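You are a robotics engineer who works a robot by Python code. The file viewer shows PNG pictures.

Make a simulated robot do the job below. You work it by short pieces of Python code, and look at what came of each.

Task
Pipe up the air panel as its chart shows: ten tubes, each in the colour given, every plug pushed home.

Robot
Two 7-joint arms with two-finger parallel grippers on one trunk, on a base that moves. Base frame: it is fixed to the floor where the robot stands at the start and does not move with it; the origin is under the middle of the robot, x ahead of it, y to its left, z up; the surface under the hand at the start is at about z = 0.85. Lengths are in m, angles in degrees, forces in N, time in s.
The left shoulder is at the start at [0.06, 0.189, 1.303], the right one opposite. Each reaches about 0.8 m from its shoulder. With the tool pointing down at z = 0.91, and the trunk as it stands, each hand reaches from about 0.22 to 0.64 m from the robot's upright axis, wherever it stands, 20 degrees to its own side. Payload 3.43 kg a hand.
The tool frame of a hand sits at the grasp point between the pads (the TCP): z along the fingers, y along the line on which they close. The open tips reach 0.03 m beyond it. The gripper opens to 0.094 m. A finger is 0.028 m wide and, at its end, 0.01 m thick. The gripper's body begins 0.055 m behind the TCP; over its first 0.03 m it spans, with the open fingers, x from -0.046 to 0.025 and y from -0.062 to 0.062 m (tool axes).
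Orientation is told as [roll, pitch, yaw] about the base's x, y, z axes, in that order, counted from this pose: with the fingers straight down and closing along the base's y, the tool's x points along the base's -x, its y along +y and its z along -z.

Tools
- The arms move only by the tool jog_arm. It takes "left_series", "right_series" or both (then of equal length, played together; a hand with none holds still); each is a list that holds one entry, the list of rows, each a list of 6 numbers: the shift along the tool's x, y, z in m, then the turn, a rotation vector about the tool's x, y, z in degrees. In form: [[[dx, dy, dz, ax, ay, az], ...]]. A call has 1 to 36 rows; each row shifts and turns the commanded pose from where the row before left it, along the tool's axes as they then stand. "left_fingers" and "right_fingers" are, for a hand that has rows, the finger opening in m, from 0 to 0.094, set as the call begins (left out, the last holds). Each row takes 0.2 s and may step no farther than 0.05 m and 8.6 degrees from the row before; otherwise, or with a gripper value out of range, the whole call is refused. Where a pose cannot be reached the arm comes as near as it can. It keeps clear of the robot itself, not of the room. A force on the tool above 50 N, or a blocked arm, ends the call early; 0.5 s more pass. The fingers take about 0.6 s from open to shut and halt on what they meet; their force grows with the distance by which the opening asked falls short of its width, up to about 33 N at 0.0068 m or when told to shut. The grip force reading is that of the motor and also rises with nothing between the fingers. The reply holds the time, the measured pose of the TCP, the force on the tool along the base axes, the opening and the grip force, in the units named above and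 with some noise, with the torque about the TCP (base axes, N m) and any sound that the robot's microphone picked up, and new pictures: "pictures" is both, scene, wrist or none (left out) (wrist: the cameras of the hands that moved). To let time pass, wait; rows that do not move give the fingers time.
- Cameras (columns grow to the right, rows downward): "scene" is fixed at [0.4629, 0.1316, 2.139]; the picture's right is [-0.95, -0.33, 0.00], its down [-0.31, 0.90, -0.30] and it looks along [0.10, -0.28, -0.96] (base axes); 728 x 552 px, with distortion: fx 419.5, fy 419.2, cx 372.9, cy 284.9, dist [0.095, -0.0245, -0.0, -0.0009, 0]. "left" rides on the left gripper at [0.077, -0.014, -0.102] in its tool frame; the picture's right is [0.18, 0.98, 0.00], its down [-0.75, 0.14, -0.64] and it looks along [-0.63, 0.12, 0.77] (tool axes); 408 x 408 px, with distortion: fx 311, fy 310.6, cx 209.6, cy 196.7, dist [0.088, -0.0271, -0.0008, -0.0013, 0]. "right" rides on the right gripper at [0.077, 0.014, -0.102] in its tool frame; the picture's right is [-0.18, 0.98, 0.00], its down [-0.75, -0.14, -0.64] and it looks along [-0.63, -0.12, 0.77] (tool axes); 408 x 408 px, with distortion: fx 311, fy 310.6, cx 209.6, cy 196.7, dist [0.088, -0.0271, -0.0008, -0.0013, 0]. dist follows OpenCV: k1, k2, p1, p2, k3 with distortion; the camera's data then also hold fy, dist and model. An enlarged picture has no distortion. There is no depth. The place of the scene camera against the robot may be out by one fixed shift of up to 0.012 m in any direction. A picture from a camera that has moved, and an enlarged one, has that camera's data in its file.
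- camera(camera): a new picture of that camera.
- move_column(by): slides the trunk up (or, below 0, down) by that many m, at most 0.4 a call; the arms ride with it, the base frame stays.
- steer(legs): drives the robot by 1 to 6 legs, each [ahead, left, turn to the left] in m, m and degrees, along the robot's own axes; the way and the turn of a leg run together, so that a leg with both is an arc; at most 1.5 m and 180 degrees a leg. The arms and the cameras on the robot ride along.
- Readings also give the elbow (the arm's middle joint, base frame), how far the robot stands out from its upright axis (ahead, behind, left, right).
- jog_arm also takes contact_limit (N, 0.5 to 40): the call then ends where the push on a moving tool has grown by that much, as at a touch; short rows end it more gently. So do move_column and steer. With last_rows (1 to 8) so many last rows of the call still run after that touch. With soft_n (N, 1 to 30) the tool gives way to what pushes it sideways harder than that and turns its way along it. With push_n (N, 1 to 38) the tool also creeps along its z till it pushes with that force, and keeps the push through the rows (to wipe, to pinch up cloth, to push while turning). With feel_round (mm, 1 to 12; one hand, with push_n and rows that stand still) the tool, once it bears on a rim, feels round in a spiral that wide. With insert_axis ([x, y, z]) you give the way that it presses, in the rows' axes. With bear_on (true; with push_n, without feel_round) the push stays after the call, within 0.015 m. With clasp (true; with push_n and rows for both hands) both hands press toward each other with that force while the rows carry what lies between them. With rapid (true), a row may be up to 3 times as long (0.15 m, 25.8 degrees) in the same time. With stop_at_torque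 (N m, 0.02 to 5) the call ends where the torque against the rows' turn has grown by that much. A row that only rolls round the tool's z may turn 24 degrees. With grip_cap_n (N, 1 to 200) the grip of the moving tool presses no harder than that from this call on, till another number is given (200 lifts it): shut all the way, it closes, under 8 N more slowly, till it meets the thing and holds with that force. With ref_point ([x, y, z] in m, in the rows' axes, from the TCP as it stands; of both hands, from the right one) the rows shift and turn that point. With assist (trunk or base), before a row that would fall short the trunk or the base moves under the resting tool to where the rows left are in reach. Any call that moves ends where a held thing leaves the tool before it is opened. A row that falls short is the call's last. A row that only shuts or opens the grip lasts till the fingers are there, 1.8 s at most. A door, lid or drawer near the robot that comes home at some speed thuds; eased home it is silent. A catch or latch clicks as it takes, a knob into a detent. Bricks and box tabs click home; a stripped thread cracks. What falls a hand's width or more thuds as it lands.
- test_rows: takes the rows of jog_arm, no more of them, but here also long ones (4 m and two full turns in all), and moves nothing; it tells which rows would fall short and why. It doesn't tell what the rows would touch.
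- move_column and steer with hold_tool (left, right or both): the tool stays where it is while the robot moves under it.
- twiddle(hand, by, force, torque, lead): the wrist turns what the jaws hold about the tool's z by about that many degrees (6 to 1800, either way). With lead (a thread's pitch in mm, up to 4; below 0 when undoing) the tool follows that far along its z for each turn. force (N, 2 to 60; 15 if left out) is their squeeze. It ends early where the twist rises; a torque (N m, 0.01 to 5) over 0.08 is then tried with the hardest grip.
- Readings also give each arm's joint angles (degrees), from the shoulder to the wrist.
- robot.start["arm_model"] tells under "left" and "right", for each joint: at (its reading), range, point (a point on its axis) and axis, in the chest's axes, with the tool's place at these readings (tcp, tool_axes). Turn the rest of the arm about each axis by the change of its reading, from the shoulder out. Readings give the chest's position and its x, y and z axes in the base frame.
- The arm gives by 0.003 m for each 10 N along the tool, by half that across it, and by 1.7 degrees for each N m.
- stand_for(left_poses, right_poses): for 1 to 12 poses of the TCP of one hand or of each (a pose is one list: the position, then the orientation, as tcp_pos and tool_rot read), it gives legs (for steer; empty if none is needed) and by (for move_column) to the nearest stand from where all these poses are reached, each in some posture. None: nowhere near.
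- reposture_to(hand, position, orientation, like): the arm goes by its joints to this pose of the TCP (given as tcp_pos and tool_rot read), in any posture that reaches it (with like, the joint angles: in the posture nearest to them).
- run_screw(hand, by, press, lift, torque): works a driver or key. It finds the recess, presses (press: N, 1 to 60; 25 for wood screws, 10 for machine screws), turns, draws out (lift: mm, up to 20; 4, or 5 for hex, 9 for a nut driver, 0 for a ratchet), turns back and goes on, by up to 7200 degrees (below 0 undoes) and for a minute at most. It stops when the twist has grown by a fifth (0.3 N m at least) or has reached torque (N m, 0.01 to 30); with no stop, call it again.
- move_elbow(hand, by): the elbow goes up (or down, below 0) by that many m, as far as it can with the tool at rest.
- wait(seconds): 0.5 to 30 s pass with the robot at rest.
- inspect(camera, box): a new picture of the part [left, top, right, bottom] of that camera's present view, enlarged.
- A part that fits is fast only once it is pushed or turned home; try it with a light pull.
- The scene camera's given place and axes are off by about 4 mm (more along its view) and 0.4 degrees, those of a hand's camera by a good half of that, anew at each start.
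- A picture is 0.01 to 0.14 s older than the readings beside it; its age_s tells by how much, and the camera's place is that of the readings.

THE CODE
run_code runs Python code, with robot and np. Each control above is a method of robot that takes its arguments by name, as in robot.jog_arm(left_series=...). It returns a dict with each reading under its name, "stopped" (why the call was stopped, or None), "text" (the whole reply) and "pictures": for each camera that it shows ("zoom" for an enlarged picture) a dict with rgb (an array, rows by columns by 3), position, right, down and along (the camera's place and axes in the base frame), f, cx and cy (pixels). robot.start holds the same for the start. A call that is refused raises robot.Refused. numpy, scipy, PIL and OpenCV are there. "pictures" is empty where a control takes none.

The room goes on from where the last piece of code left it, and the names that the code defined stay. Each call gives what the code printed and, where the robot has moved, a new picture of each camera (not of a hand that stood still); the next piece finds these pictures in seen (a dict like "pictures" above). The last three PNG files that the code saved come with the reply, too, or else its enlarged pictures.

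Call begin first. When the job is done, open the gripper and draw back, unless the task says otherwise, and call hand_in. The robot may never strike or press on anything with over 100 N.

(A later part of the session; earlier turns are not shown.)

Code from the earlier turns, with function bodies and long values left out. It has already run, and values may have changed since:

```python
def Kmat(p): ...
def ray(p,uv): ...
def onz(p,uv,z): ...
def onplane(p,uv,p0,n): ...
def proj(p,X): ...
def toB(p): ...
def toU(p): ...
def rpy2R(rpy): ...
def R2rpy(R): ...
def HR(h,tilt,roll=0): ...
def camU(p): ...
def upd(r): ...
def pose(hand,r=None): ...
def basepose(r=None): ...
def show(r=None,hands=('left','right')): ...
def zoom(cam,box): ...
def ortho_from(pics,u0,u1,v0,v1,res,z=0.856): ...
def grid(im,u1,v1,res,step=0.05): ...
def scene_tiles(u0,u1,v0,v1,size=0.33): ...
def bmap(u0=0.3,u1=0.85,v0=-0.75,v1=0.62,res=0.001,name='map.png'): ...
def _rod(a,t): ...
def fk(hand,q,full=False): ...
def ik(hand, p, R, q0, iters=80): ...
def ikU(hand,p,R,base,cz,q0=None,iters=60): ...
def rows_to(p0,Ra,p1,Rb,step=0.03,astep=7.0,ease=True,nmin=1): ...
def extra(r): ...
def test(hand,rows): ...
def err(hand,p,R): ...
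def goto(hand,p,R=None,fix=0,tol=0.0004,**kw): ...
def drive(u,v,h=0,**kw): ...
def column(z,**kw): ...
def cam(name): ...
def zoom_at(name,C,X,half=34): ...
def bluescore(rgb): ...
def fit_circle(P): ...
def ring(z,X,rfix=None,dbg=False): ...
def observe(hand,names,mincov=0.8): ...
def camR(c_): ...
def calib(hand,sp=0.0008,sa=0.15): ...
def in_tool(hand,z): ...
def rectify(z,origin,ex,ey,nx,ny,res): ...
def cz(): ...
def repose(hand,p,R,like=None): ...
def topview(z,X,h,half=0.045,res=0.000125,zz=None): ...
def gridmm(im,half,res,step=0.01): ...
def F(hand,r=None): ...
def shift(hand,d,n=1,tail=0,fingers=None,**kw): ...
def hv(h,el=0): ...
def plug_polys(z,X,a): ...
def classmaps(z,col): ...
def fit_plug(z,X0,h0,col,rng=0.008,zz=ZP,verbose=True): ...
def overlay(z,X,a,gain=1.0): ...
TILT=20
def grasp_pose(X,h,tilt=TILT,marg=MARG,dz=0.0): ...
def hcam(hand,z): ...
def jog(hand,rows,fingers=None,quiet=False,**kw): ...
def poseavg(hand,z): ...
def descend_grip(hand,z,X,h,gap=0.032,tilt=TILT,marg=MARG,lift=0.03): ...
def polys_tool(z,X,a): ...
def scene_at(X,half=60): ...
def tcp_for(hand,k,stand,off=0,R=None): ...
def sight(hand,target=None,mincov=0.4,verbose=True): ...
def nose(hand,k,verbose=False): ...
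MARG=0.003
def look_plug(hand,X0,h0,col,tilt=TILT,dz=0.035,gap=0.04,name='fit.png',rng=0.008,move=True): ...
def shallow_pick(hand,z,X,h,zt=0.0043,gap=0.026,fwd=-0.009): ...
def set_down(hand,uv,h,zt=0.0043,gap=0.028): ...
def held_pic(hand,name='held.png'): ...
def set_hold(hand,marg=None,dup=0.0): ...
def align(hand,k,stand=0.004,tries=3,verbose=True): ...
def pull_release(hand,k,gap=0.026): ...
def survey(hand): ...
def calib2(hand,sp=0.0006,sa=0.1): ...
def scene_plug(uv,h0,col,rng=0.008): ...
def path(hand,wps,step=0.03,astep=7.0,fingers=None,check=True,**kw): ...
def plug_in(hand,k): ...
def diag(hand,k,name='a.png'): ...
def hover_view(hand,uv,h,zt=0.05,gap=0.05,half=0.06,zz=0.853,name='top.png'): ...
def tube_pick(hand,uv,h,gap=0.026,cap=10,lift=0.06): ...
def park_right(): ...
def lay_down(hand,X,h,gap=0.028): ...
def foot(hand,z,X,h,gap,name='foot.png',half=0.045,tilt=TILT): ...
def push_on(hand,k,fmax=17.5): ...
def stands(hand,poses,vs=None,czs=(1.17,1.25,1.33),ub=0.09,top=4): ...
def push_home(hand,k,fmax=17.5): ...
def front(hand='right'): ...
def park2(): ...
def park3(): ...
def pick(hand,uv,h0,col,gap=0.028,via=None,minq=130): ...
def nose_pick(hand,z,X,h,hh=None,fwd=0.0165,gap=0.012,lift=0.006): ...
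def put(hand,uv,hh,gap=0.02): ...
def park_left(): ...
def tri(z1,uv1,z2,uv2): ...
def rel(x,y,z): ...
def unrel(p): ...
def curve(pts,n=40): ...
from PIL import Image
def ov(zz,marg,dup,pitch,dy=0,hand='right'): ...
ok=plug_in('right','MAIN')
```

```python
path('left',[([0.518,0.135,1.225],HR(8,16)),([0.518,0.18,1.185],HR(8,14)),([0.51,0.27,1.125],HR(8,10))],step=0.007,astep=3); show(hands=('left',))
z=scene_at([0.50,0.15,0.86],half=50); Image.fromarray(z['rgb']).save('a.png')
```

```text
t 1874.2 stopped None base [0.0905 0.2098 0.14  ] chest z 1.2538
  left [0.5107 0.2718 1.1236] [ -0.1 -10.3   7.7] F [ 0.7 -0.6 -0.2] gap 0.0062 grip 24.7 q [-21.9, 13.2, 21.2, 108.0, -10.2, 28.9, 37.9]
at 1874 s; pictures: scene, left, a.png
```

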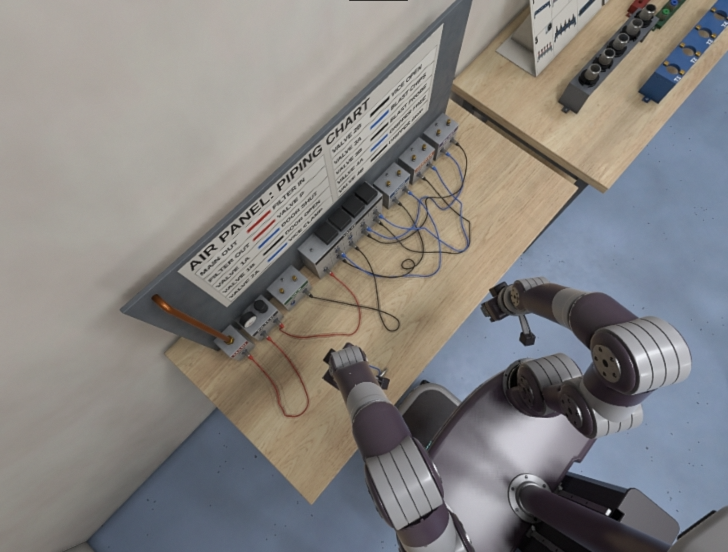

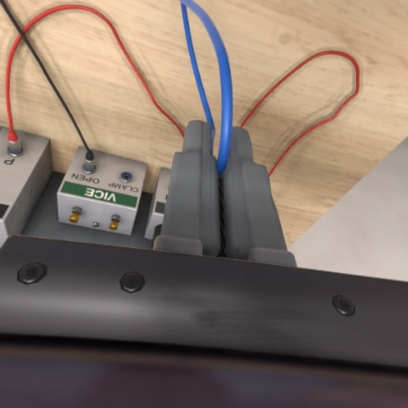

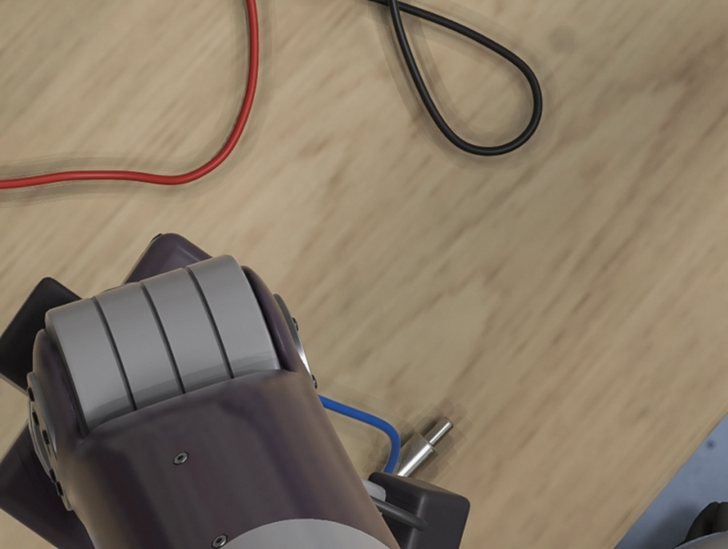

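```python
path('left',[([0.535,0.38,1.06],HR(15,6)),([0.54,0.48,0.98],HR(20,2))],step=0.008,astep=3); show(hands=('left',))
im=bmap(0.3,0.85,-0.1,0.62,res=0.0008)
```

```text
t 1883.0 stopped None base [0.0904 0.2098 0.14  ] chest z 1.2538
  left [0.5404 0.4808 0.9806] [ 0.1 -1.8 20. ] F [-0.2 -1.9  0. ] gap 0.0058 grip 24.9 q [11.9, 37.0, 25.9, 94.3, -1.0, 21.0, 8.7]
at 1883 s; pictures: scene, left, map.png
```

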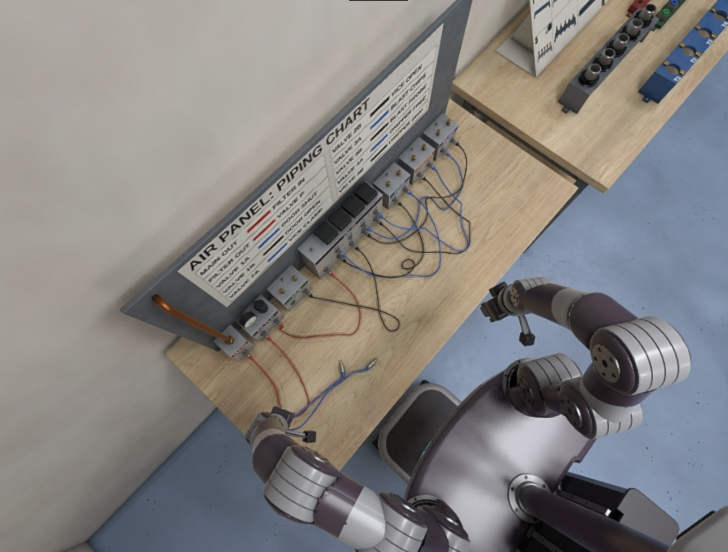

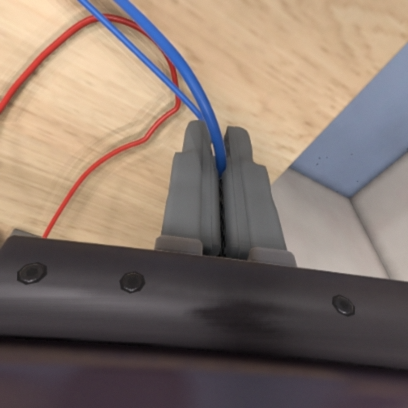

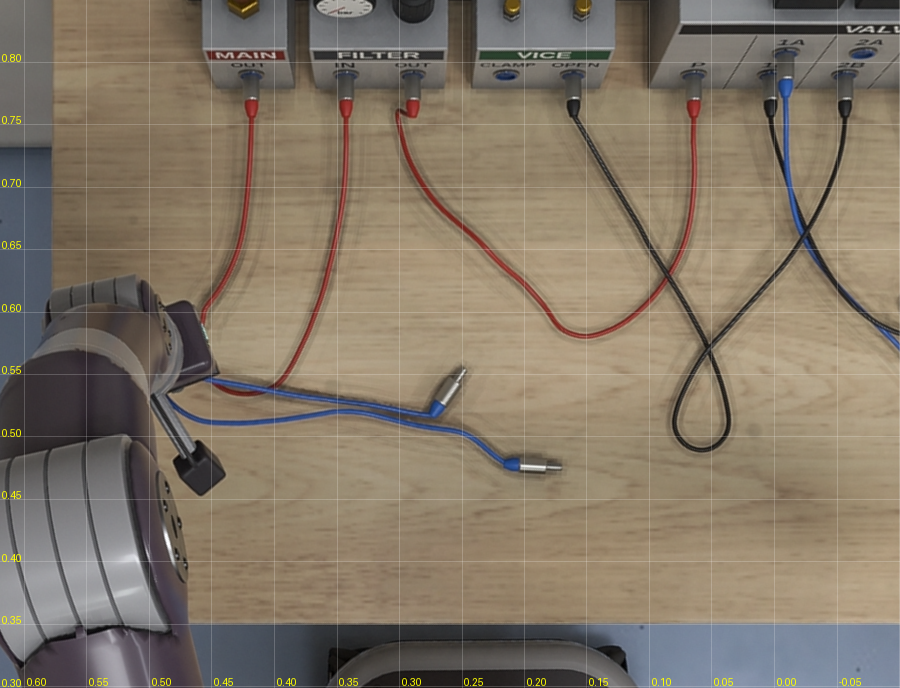

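```python
path('left',[([0.53,0.505,0.905],HR(20,0))],step=0.008)
X0,h1,im=scene_plug((0.545,0.255),-35,'blue')
print([ikU('right',*grasp_pose(X0,h1,dz=d),basepose(),cz())[0].round() for d in (0,0.035,0.1)])
p,R=grasp_pose(X0,h1,TILT,MARG,dz=0.10)
path('right',[([0.45,0.05,1.07],HR(-25,10)),(p,HR(h1,14))],step=0.035)
z,X,h,ql=look_plug('right',X0,h1,'blue'); foot('right',z,X,h,0.024); show()
```

```text
plug [0.5447 0.2555 0.8565] -35.8 shift [-0.3  0.5 -0.8] quality 186
[array([-43.,  57.,  33.,  67., -46.,  27., 121.]), array([-43.,  51.,  31.,  72., -44.,  29., 118.]), array([-43.,  43.,  27.,  81., -39.,  32., 113.])]
plug [0.5489 0.2582 0.8565] -36.7 shift [ 1.2 -0.3 -0.9] quality 204
t 1892.1 stopped None base [0.0905 0.2098 0.14  ] chest z 1.2527
  left [0.5299 0.5045 0.9062] [ 0.   0.  19.9] F [-0.4  0.3  0.5] gap 0.0063 grip 24.7 q [15.8, 48.4, 28.1, 87.2, -0.2, 16.1, 4.1]
  right [0.5274 0.2766 0.9191] [  0.  -19.6 -36.4] F [-0.4  0.2  0.6] gap 0.0396 grip 0.2 q [-43.1, 44.7, 45.6, 60.1, -38.9, 31.7, 113.5]
at 1892 s; pictures: scene, right, left, fit.png, foot.png
```

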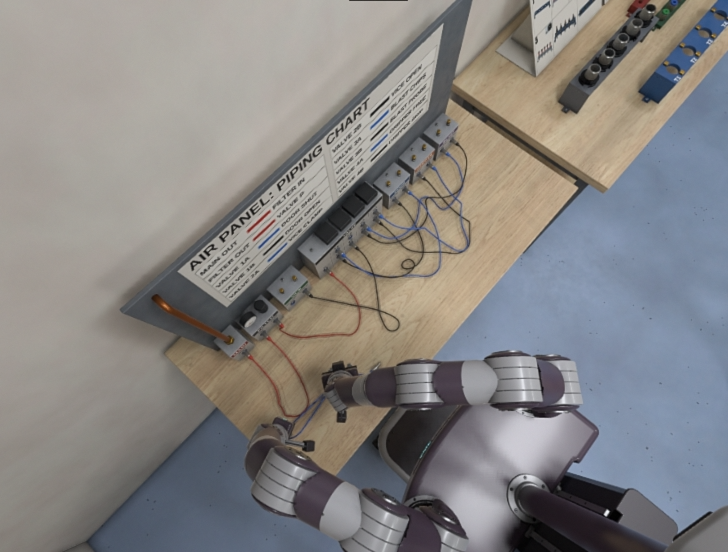

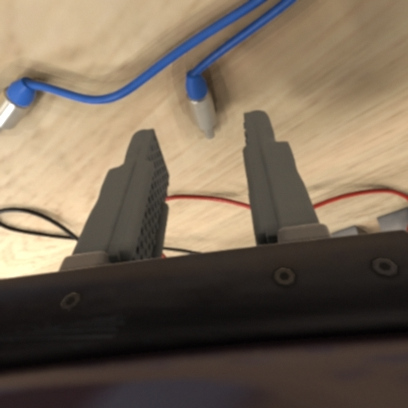

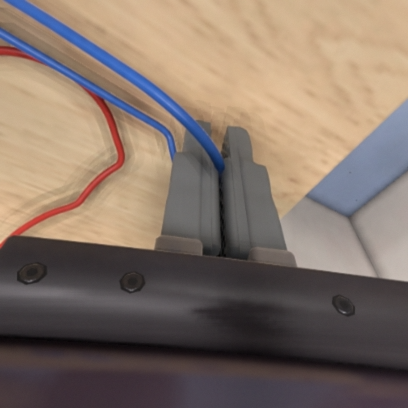

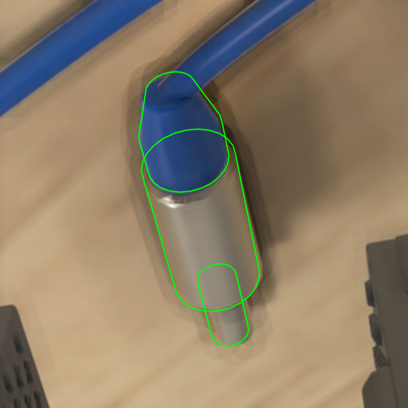

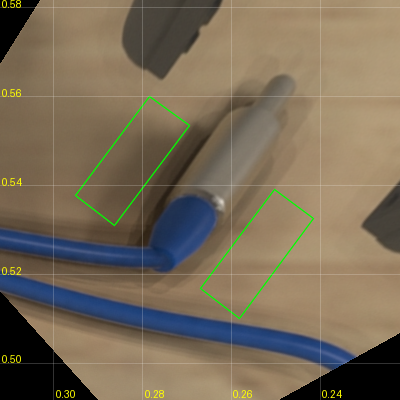

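```python
descend_grip('right',z,X,h,gap=0.021,lift=0.008); set_hold('right')
shift('left',[0,0,-0.017],n=6,contact_limit=2,quiet=True)
jog('left',[[0]*6]*4,0.016,grip_cap_n=200)
shift('left',[0,0,0.06],n=8,tail=2); show()
```

```text
touch z err -0.3 mm
gap 0.0118 grip 33.8 F [-0.1  0.1  0.1]
lifted gap 0.0118 F [ 0.7  0.1 -0.3]
t 1908.3 stopped None base [0.0905 0.2098 0.14  ] chest z 1.2527
  left [0.5288 0.5063 0.9486] [ 0.   0.1 19.9] F [ 0.8 -0.4 -0.9] gap 0.0164 grip 0.1 q [15.9, 41.5, 27.2, 91.3, -0.1, 19.8, 3.9]
  right [0.526  0.2738 0.8912] [ -0.1 -20.2 -36.3] F [0.8 0.8 0. ] gap 0.0118 grip 33.4 q [-43.1, 49.2, 46.4, 56.4, -41.3, 30.8, 115.9]
at 1908 s; pictures: scene, right, left
```

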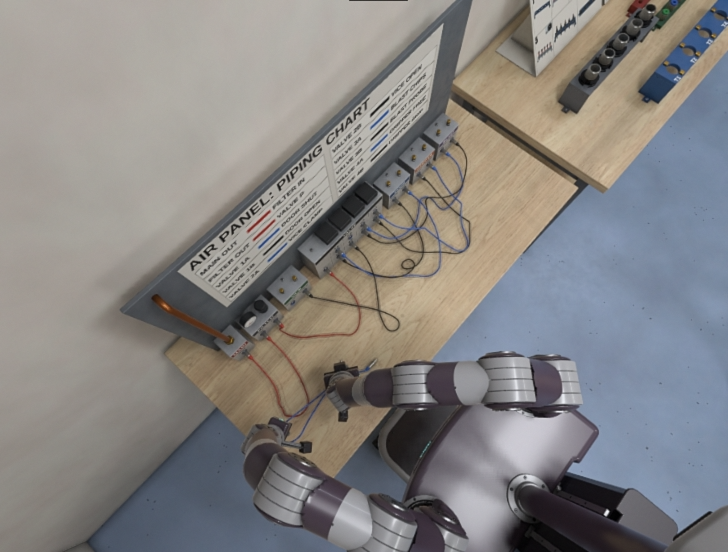

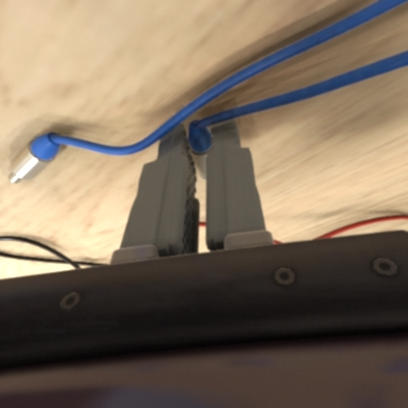

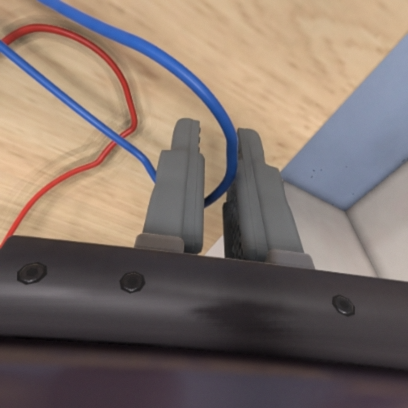

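```python
jog('left',[[0]*6]*5,0.034); robot.wait(seconds=1); show(hands=('left',))
```

```text
t 1909.7 stopped None base [0.0904 0.2098 0.14  ] chest z 1.2527
  left [0.5289 0.5065 0.9484] [-0.1  0.1 20. ] F [-0.3  0.3 -0.1] gap 0.0342 grip 0.5 q [15.9, 41.6, 27.1, 91.2, 0.0, 20.0, 3.7]
at 1911 s; pictures: scene, left
```

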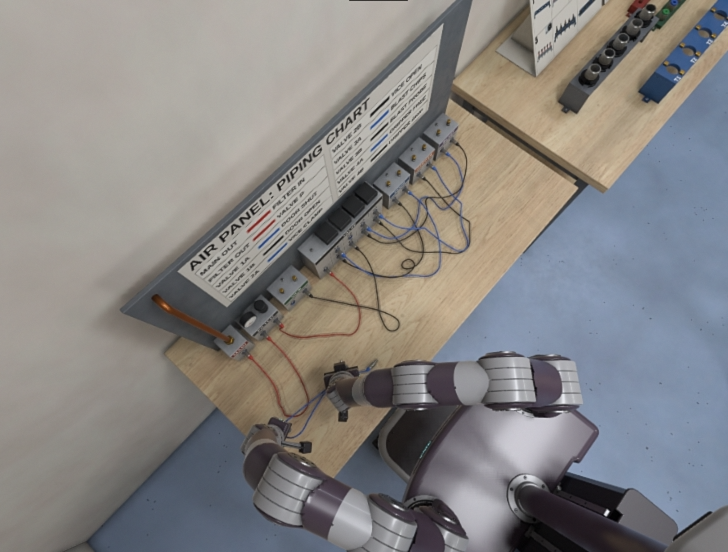

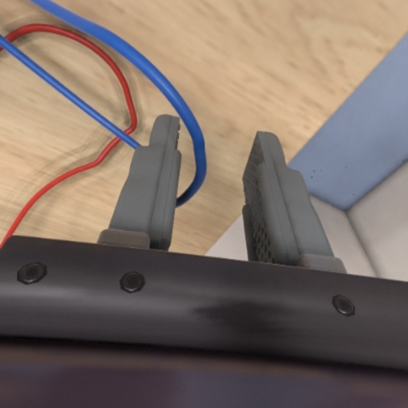

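```python
shift('left',[0,-0.006,0.04],n=6,tail=3); show(hands=('left',))
```

```text
t 1912.6 stopped None base [0.0904 0.2098 0.14  ] chest z 1.2527
  left [0.5301 0.499  0.9903] [-0.1  0.1 20. ] F [ 0.1  0.2 -0.6] gap 0.0343 grip 0.0 q [14.9, 35.4, 25.8, 94.8, 0.0, 24.0, 4.8]
at 1913 s; pictures: scene, left
```

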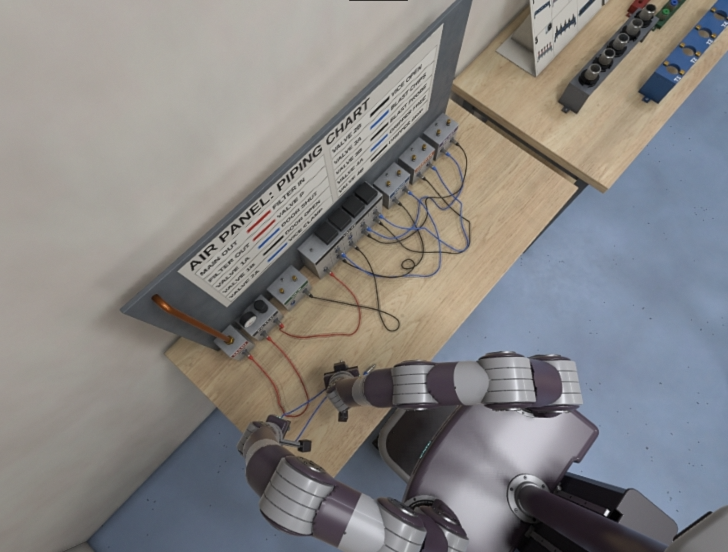

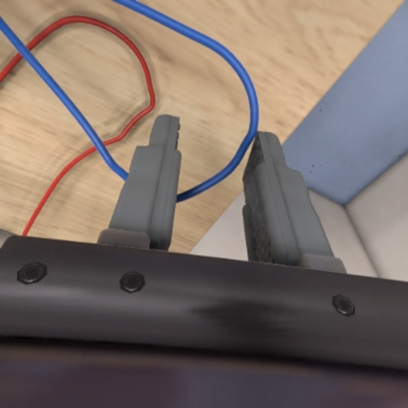

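```python
shift('left',[0,0,0.07],n=7,tail=3); show(hands=('left',))
```

```text
t 1916.7 stopped None base [0.0905 0.2098 0.14  ] chest z 1.2527
  left [0.5288 0.498  1.0589] [-0.1  0.1 20. ] F [ 1.2 -0.2 -0.9] gap 0.0342 grip 0.2 q [14.8, 26.6, 22.3, 98.4, 0.0, 32.7, 4.8]
at 1917 s; pictures: scene, left
```

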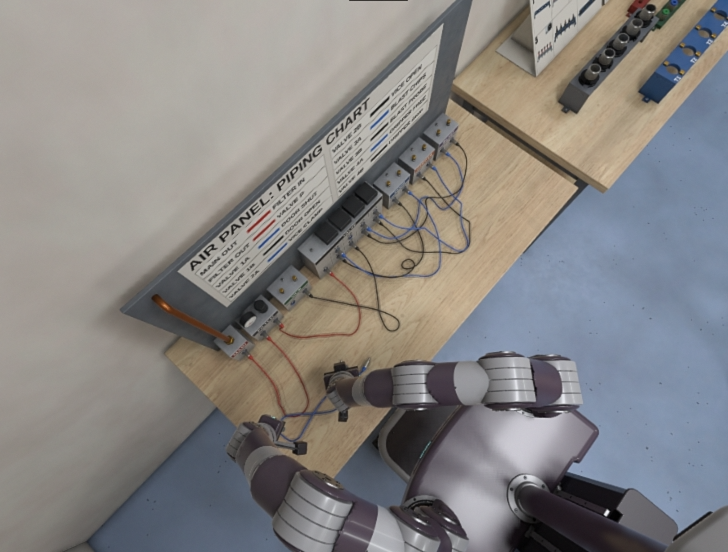

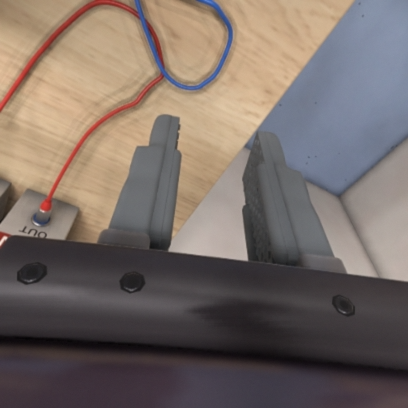

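```python
path('left',[([0.42,0.58,1.13],HR(25,6)),([0.32,0.62,1.15],HR(30,8))],step=0.04)
path('right',[([0.545,0.265,0.92],HR(-30,20))],step=0.01)
im=bmap(0.3,0.85,-0.1,0.62,res=0.0008); show()
```

```text
t 1920.3 stopped None base [0.0904 0.2098 0.14  ] chest z 1.2538
  left [0.321  0.6204 1.1468] [ 0.  -8.4 29.7] F [-0.3 -0.   0.2] gap 0.0342 grip 0.1 q [55.4, -5.8, 24.1, 126.4, 7.8, 27.9, -32.7]
  right [0.5462 0.2642 0.9209] [  0.2 -20.  -30.5] F [-0.2  0.1  0. ] gap 0.0118 grip 33.0 q [-40.2, 44.3, 45.7, 60.5, -41.8, 28.9, 107.7]
at 1920 s; pictures: scene, right, left, map.png
```

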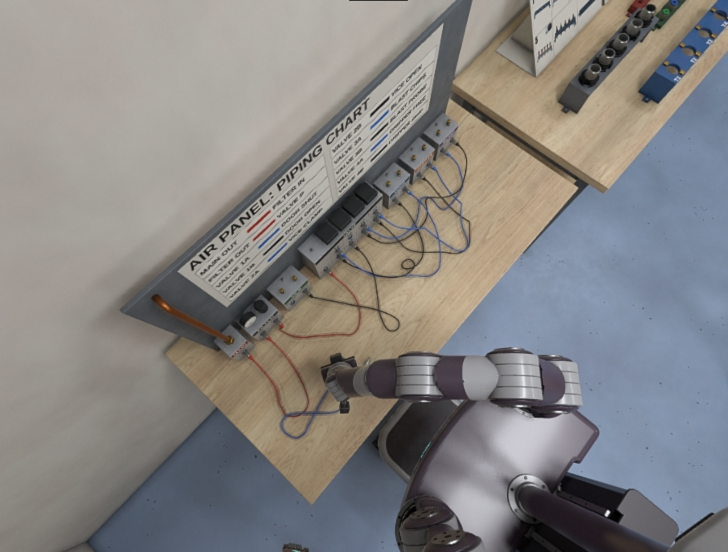

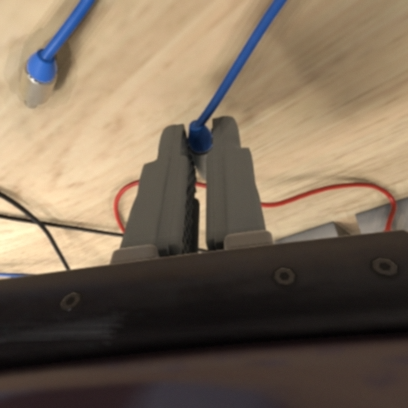

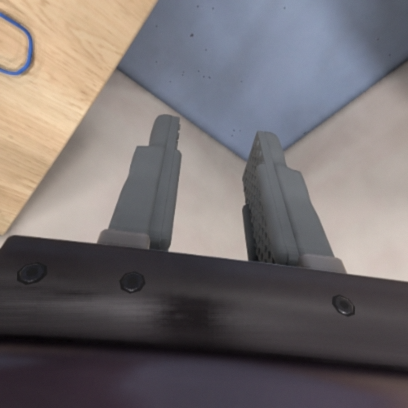

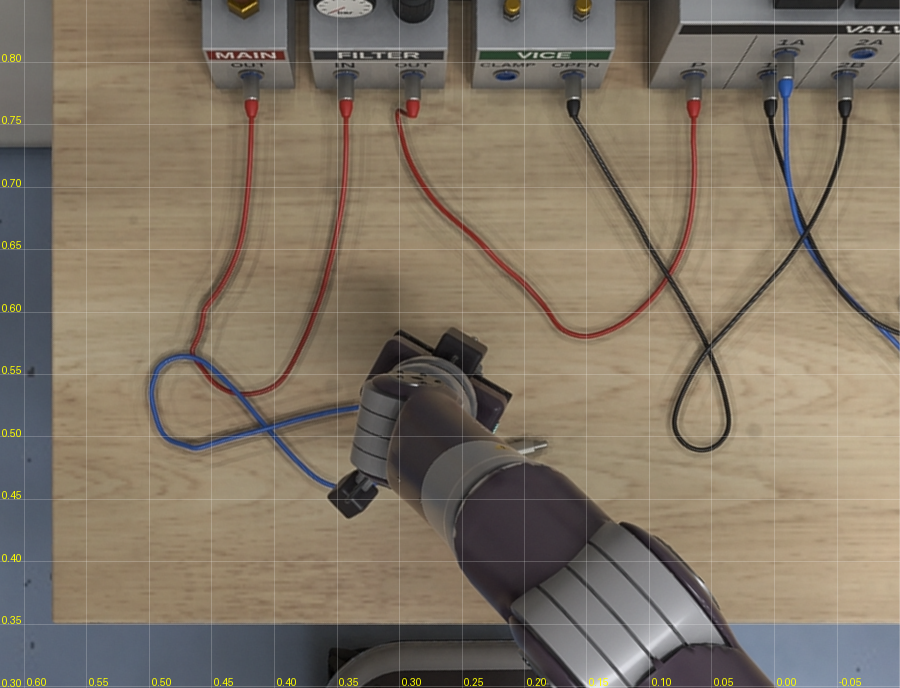

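```python
p,R=tcp_for('right','VCLAMP',0.014)
path('right',[([0.62,0.235,0.95],HR(-10,20)),(p+[-0.025,0,0.015],R)],step=0.01,astep=5)
path('right',[(p,R)],step=0.01,contact_limit=4); diag('right','VCLAMP'); show(hands=('right',))
```

```text
rings  FOUT(0.3,2.1 r8.32 c0.7) | corr [-0.5 -0.5 -1.4] cost 1.1
mm/px 0.06668235663293323
t 1926.2 stopped None base [0.0904 0.2098 0.14  ] chest z 1.2539
  right [0.7268 0.2188 0.9165] [  0.1 -19.8  -0.3] F [-0.6 -0.7  0.3] gap 0.0118 grip 33.6 q [-21.4, 75.9, 12.1, 43.4, -13.9, 30.6, 32.8]
at 1926 s; pictures: scene, right, a.png
```

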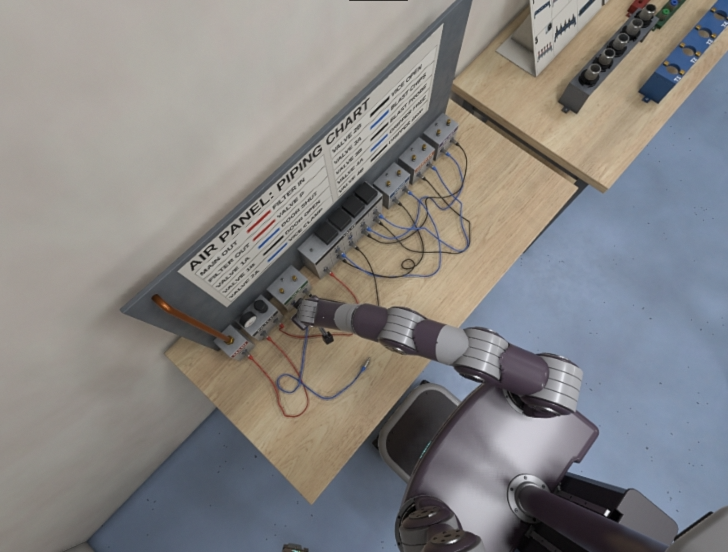

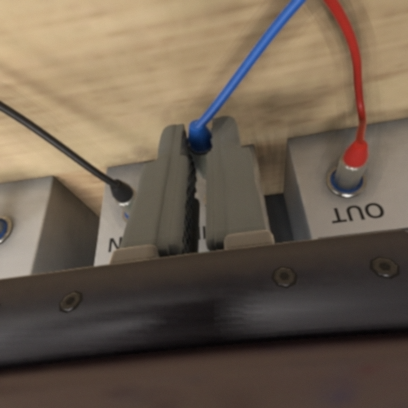

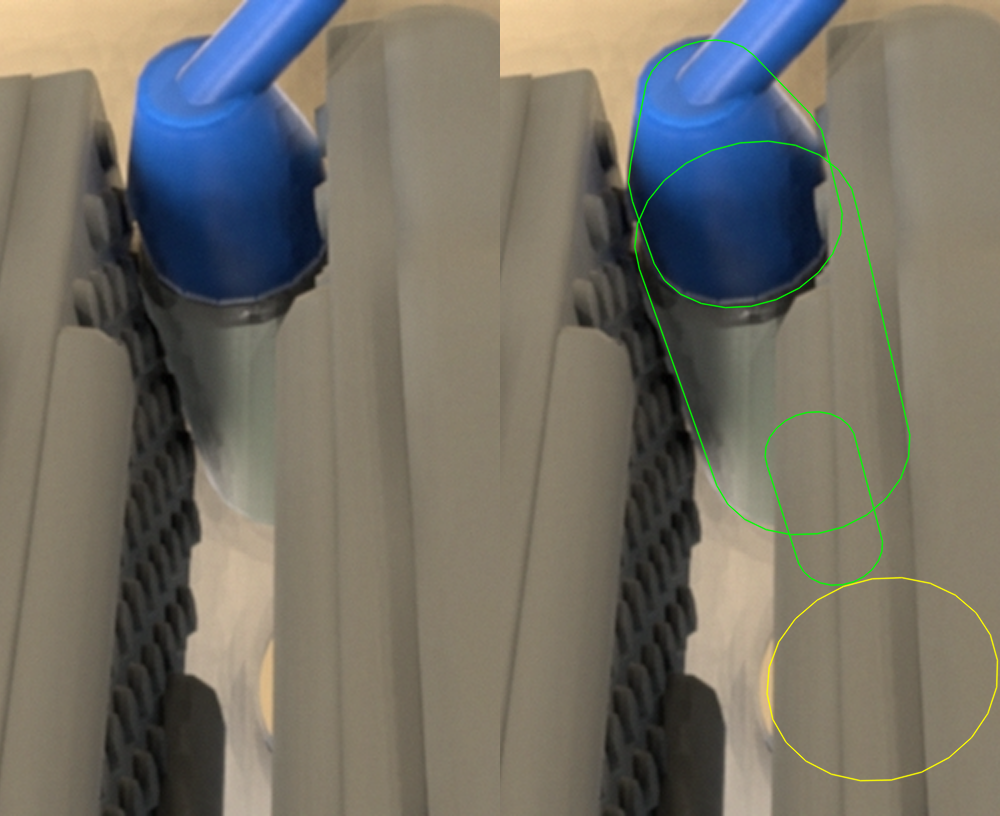

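```python
set_hold('right',0.0025)
align('right','VCLAMP'); diag('right','VCLAMP'); print(nose('right','VCLAMP'))
```

```text
rings  FOUT(0.3,2.1 r8.33 c0.7) | corr [-0.5 -0.5 -1.4] cost 1.1
aligned, last error [-0.4  0.   0.7] rings 1
rings  FOUT(0.3,1.6 r8.42 c0.7) | corr [-0.4 -0.4 -1.1] cost 0.5
mm/px 0.06668235663293323
(array([-5.0168,  0.3916,  0.6273]), array([  0.009 , -20.0204,  -0.3438]))
at 1929 s; pictures: scene, right, a.png
```

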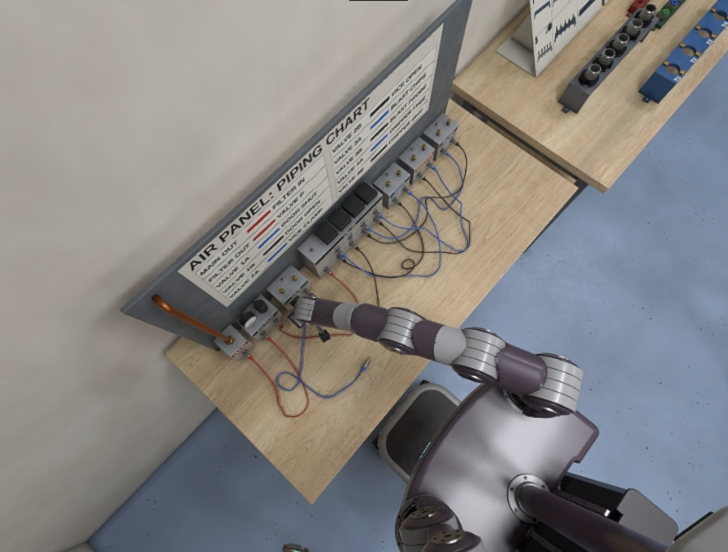

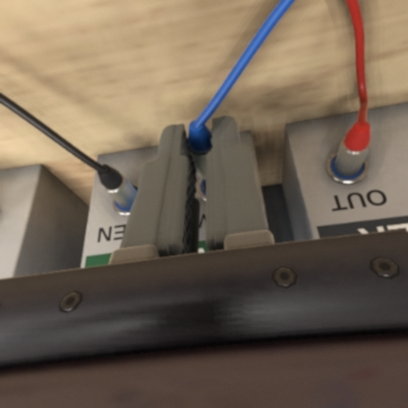

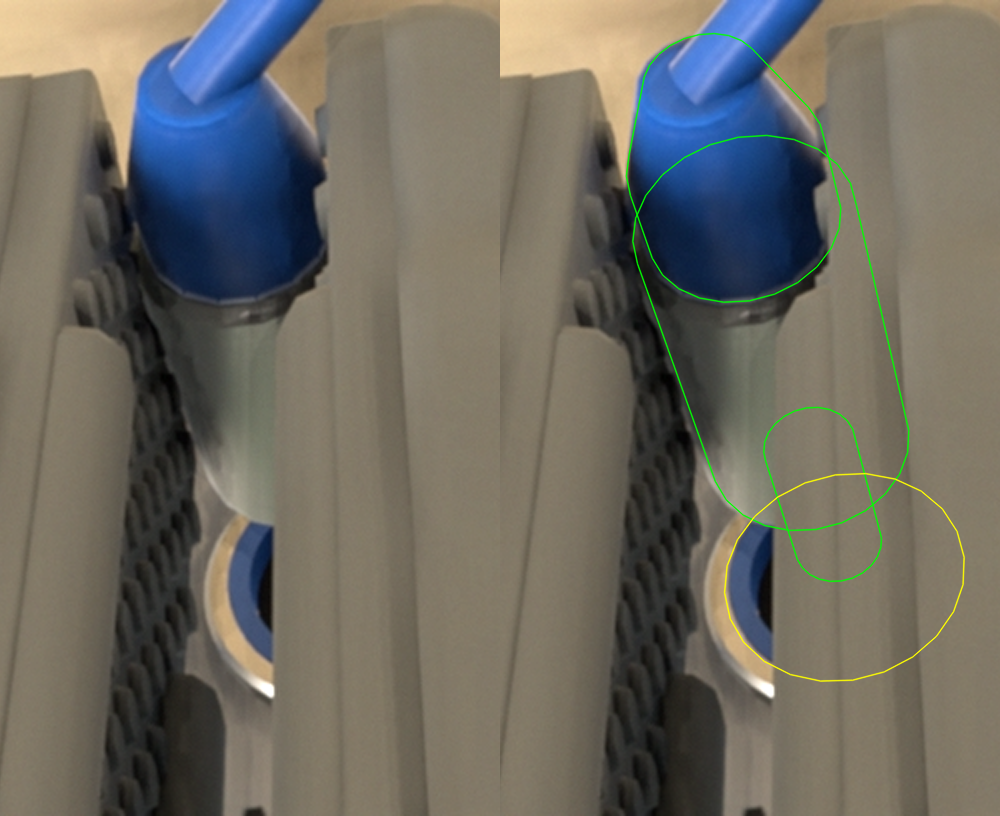

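```python
shift('right',[0,0,-0.0011],n=1,tail=2)
s=push_home('right','VCLAMP')
if s: print(pull_release('right','VCLAMP'))
```

```text
first touch at [ 5.2 -0.1 -0.9] F [-0.4  0.1 -1.2]
NOTE: heard: snap
push 1.9 4.6 3.7 5.0 5.0 7.4 7.2 10.0 9.6 12.1 14.1 10.2 SNAP 10.4 11.4 15.0 F [-15.    0.1  -1.1] nose [16.5  0.  -1.2] [ -0.1 -19.1  -0.3]
pull ['0.1', '3.6', '6.5'] depth 16.5 -> 16.5 HOLDS
True
at 1952 s; pictures: scene, right, home.png
```

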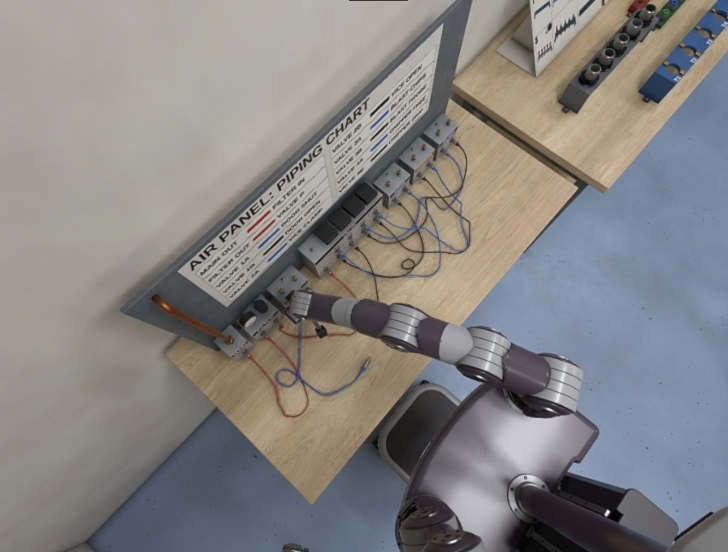

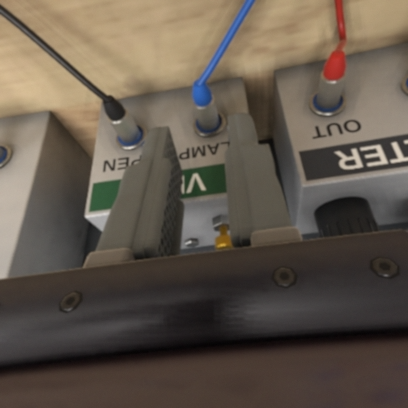

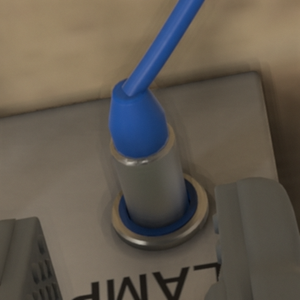

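```python
path('right',[([0.66,0.21,1.03],HR(-5,18)),([0.46,-0.02,1.08],HR(-25,10))],step=0.035)
im=bmap(0.35,0.85,-0.1,0.58,res=0.0008)
X0,h1,im=scene_plug((0.487,0.188),-72,'blue'); Image.fromarray(im).resize((300,300)).save('a.png')
print([ikU('right',*grasp_pose(X0,h1,dz=d),basepose(),cz())[0].round() for d in (0,0.035,0.1)])
```

```text
plug [0.4919 0.1913 0.8565] -79.5 shift [ 4.9  3.3 -7.5] quality 166
[array([-39.,  58.,  29.,  73., -32.,  35., 147.]), array([-39.,  53.,  26.,  79., -31.,  36., 146.]), array([-39.,  45.,  21.,  87., -28.,  40., 142.])]
at 1956 s; pictures: scene, right, map.png, a.png
```

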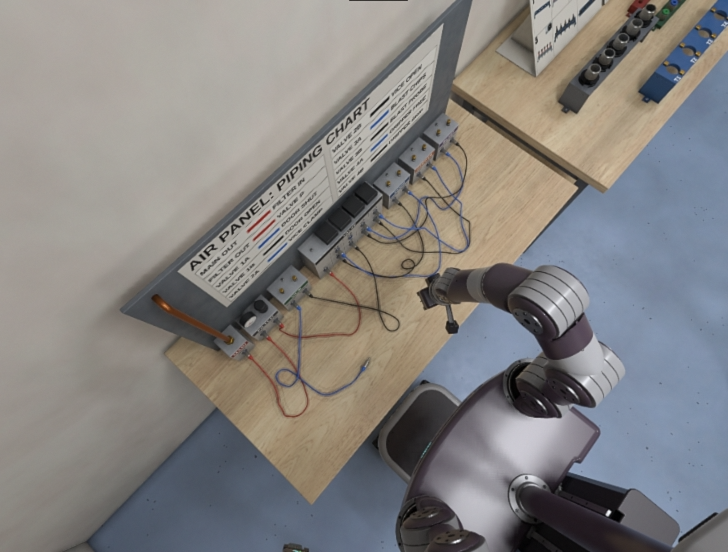

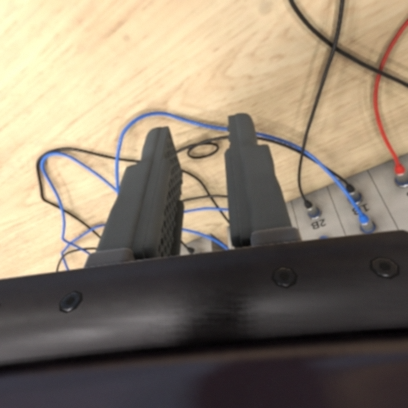

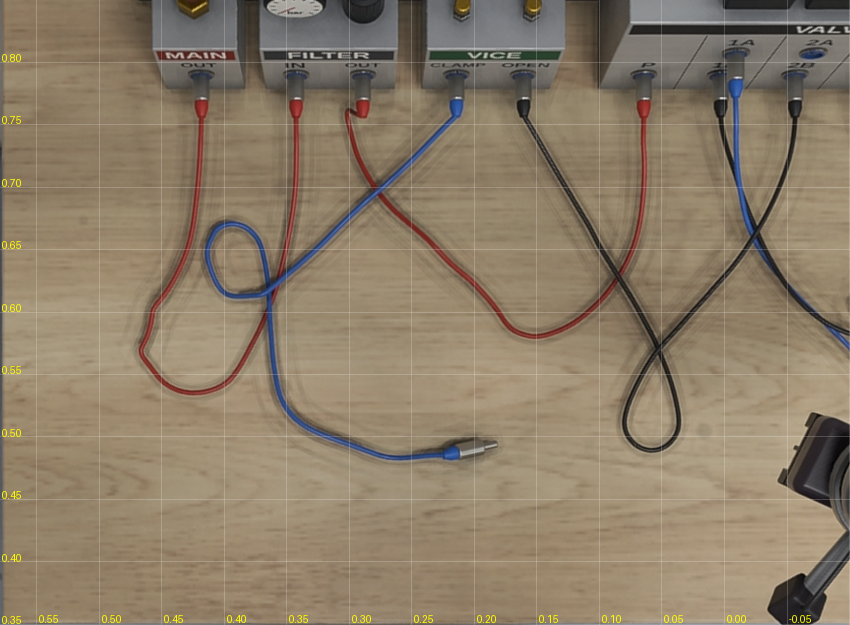

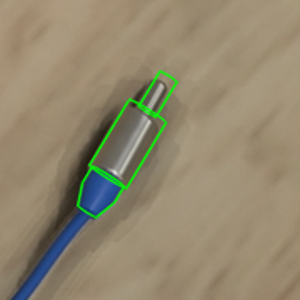

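```python
p,R=grasp_pose(X0,h1,TILT,MARG,dz=0.10)
path('right',[(p,HR(h1,14))],step=0.035)
z,X,h,ql=look_plug('right',X0,h1,'blue'); foot('right',z,X,h,0.026); show(hands=('right',))
```

```text
goto off [-0.0011 -0.0009 -0.0041] 0.3008027376918472
plug [0.4929 0.1915 0.8565] -82.8 shift [-2.1 -2.8 -3.3] quality 117
t 1959.3 stopped None base [0.0905 0.2098 0.14  ] chest z 1.2505
  right [0.4912 0.2212 0.9221] [  0.1 -20.  -79.3] F [ 0.5 -0.6  0.4] gap 0.0396 grip 0.1 q [-39.6, 42.3, 46.1, 64.0, -27.2, 40.9, 141.9]
at 1959 s; pictures: scene, right, fit.png, foot.png
```

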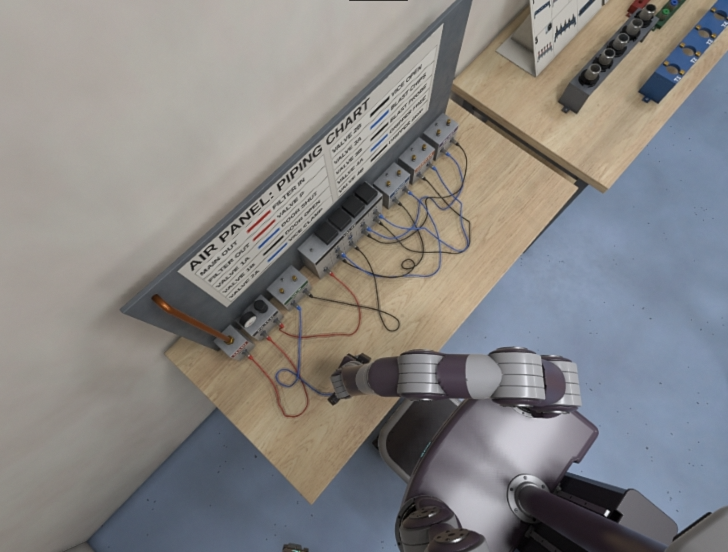

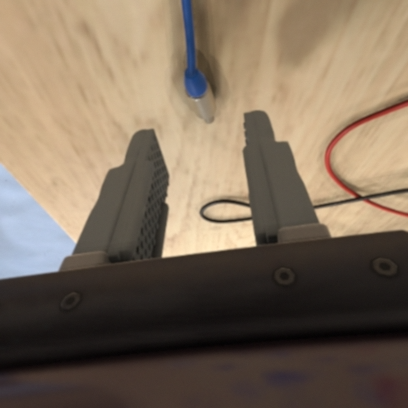

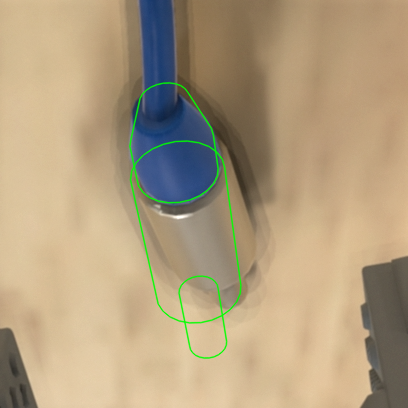

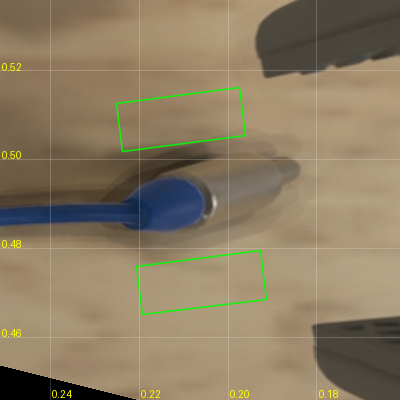

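```python
path('right',[([0.488,0.236,0.925],HR(-45,5)),([0.488,0.238,0.91],HR(5,0))],step=0.02,fingers=0.004)
r=shift('right',[0,0,-0.0245],n=12,tail=3,contact_limit=3,quiet=True); print(r['stopped'],pose('right')[0],F('right'))
robot.wait(seconds=1.0)
shift('right',[0,0,0.04],n=6)
z,X,h,ql=look_plug('right',[0.4925,0.192],-78,'blue'); foot('right',z,X,h,0.026)
```

```text
stopped in row 12 (right hand): the force on the tool changed by as much as was asked; the commanded pose now lies on the row's line, as far along as the tool got [0.487  0.2372 0.8888] [-0.4462  0.0306  0.5   ]
plug [0.4943 0.1943 0.8565] -84.8 shift [ 1.8  2.3 -6.8] quality 196
at 1972 s; pictures: scene, right, fit.png, foot.png
```

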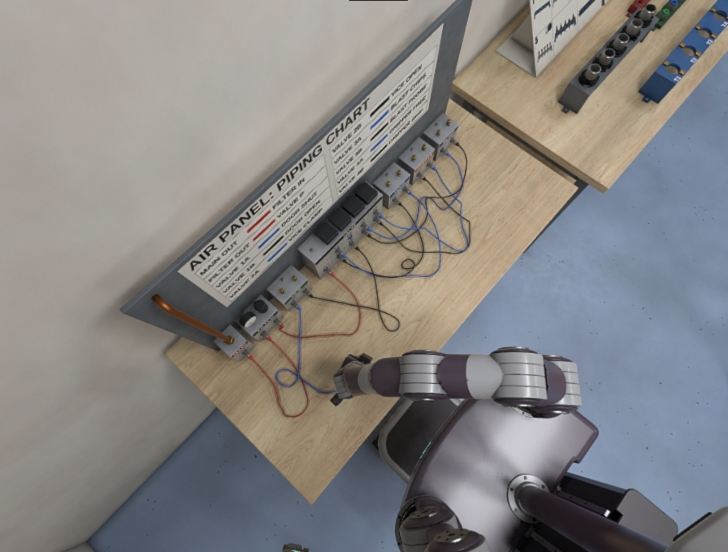

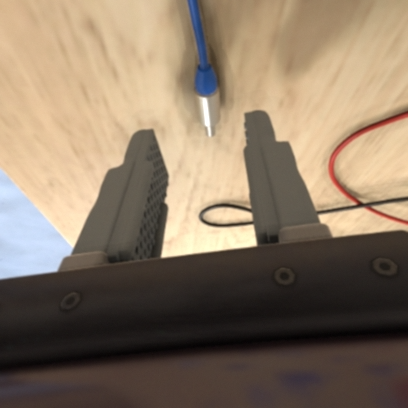

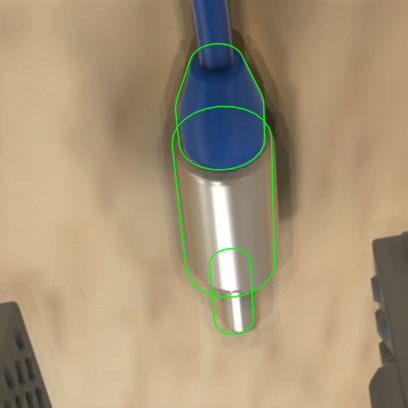

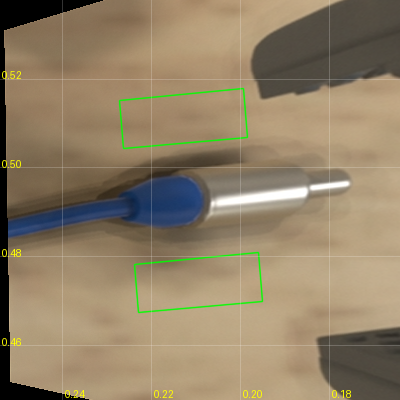

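```python
descend_grip('right',z,X,h,gap=0.026); set_hold('right')
p,R=tcp_for('right','2A',0.014)
path('right',[([0.50,0.17,0.99],HR(-70,16)),([0.54,0.03,1.05],HR(-35,14)),([0.64,-0.044,1.02],HR(0,18)),(p+[-0.025,0,0.01],R)],step=0.015,astep=5)
path('right',[(p,R)],step=0.01,contact_limit=4); diag('right','2A'); show(hands=('right',))
```

```text
touch z err -0.1 mm
gap 0.0115 grip 33.3 F [ 0.1 -0.3 -0.8]
lifted gap 0.0115 F [ 0.   0.4 -1. ]
rings  1A(0.2,0.7 r8.48 c0.8) 1B(0.3,0.8 r8.41 c0.8) 3A(0.3,0.5 r8.44 c0.4) 3B(0.4,0.5 r8.38 c0.7) 4A(0.5,0.6 r8.39 c0.6) 4B(0.5,0.6 r8.29 c0.6) | corr [-0.5 -0.3 -0.3] cost 2.4
mm/px 0.06668235663293323
t 1988.1 stopped None base [0.0904 0.2098 0.14  ] chest z 1.2515
  right [ 0.727  -0.0418  0.9667] [ -0.  -20.1  -0.2] F [-0.2  0.3 -0.2] gap 0.0115 grip 32.6 q [7.0, 57.8, 19.4, 60.5, 5.8, 22.4, -11.5]
at 1988 s; pictures: scene, right, a.png
```

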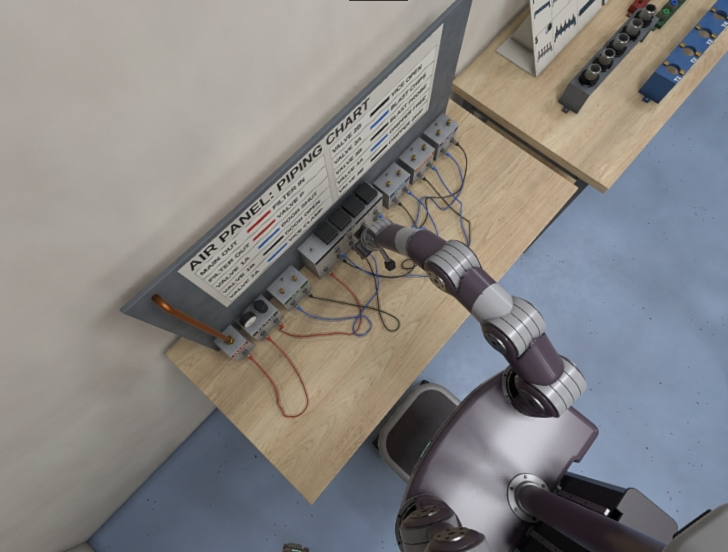

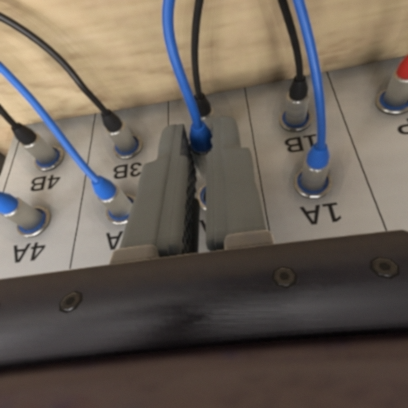

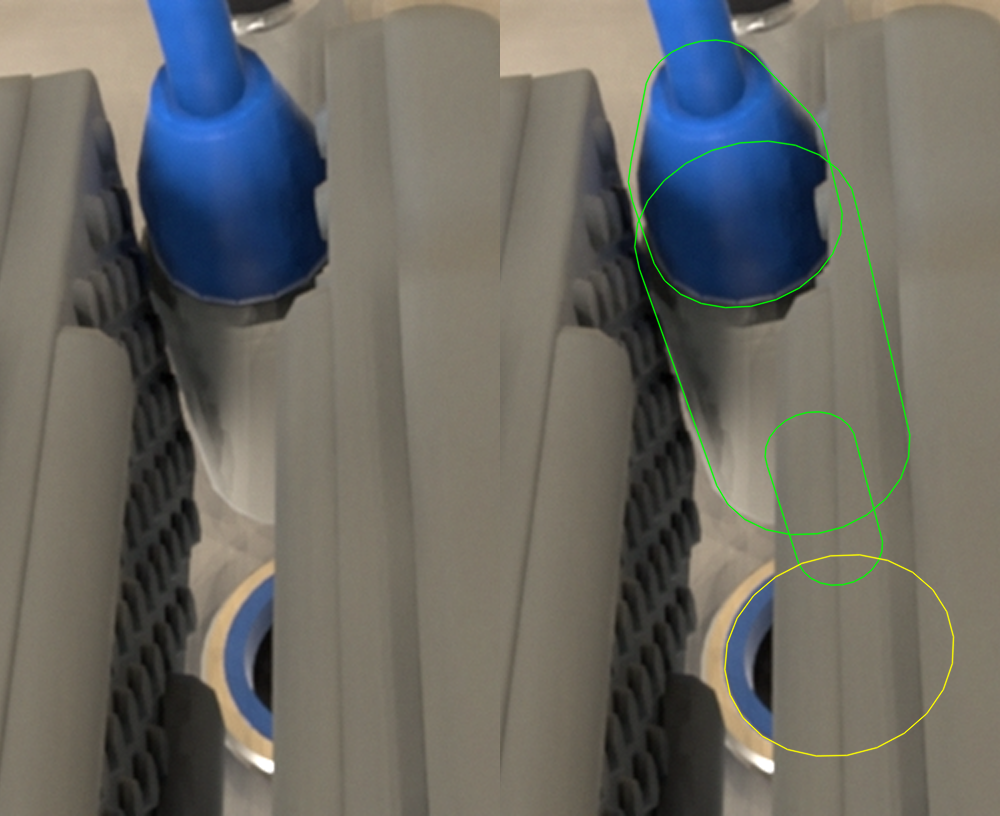

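```python
set_hold('right',0.0025)
ok=plug_in('right','2A'); print(ok); show(hands=('right',))
```

```text
rings  1A(0.2,0.7 r8.48 c0.8) 1B(0.3,0.7 r8.43 c0.8) 3A(0.3,0.5 r8.42 c0.4) 3B(0.4,0.5 r8.38 c0.7) 4A(0.5,0.6 r8.39 c0.6) 4B(0.5,0.6 r8.29 c0.6) | corr [-0.5 -0.3 -0.3] cost 2.4
aligned, last error [-0.9  0.5  0. ] rings 6
first touch at [ 3.   0.1 -0.2] F [ 0.2  2.4 -0.7]
 nudged to [ 4.7 -0.  -0.4] F [-3.8  1.8  1.5]
NOTE: heard: snap
push 3.3 5.8 8.3 9.9 11.0 11.9 13.4 9.1 SNAP 10.1 9.6 10.7 F [-10.7   1.9   0.1] nose [14.  -0.1 -0.5] [  0.  -19.2   0.4]
pull ['-7.0', '-3.5', '-1.4', '2.6', '2.4', '3.9', '7.0'] depth 14.1 -> 14.1 HOLDS
True
t 2014.7 stopped None base [0.0905 0.2098 0.14  ] chest z 1.2492
  right [ 0.7367 -0.045   1.0118] [  0.2 -20.    0.2] F [0.1 0.7 0.2] gap 0.0268 grip 0.0 q [7.4, 54.4, 17.2, 60.4, 6.1, 28.3, -12.4]
at 2015 s; pictures: scene, right, home.png
```

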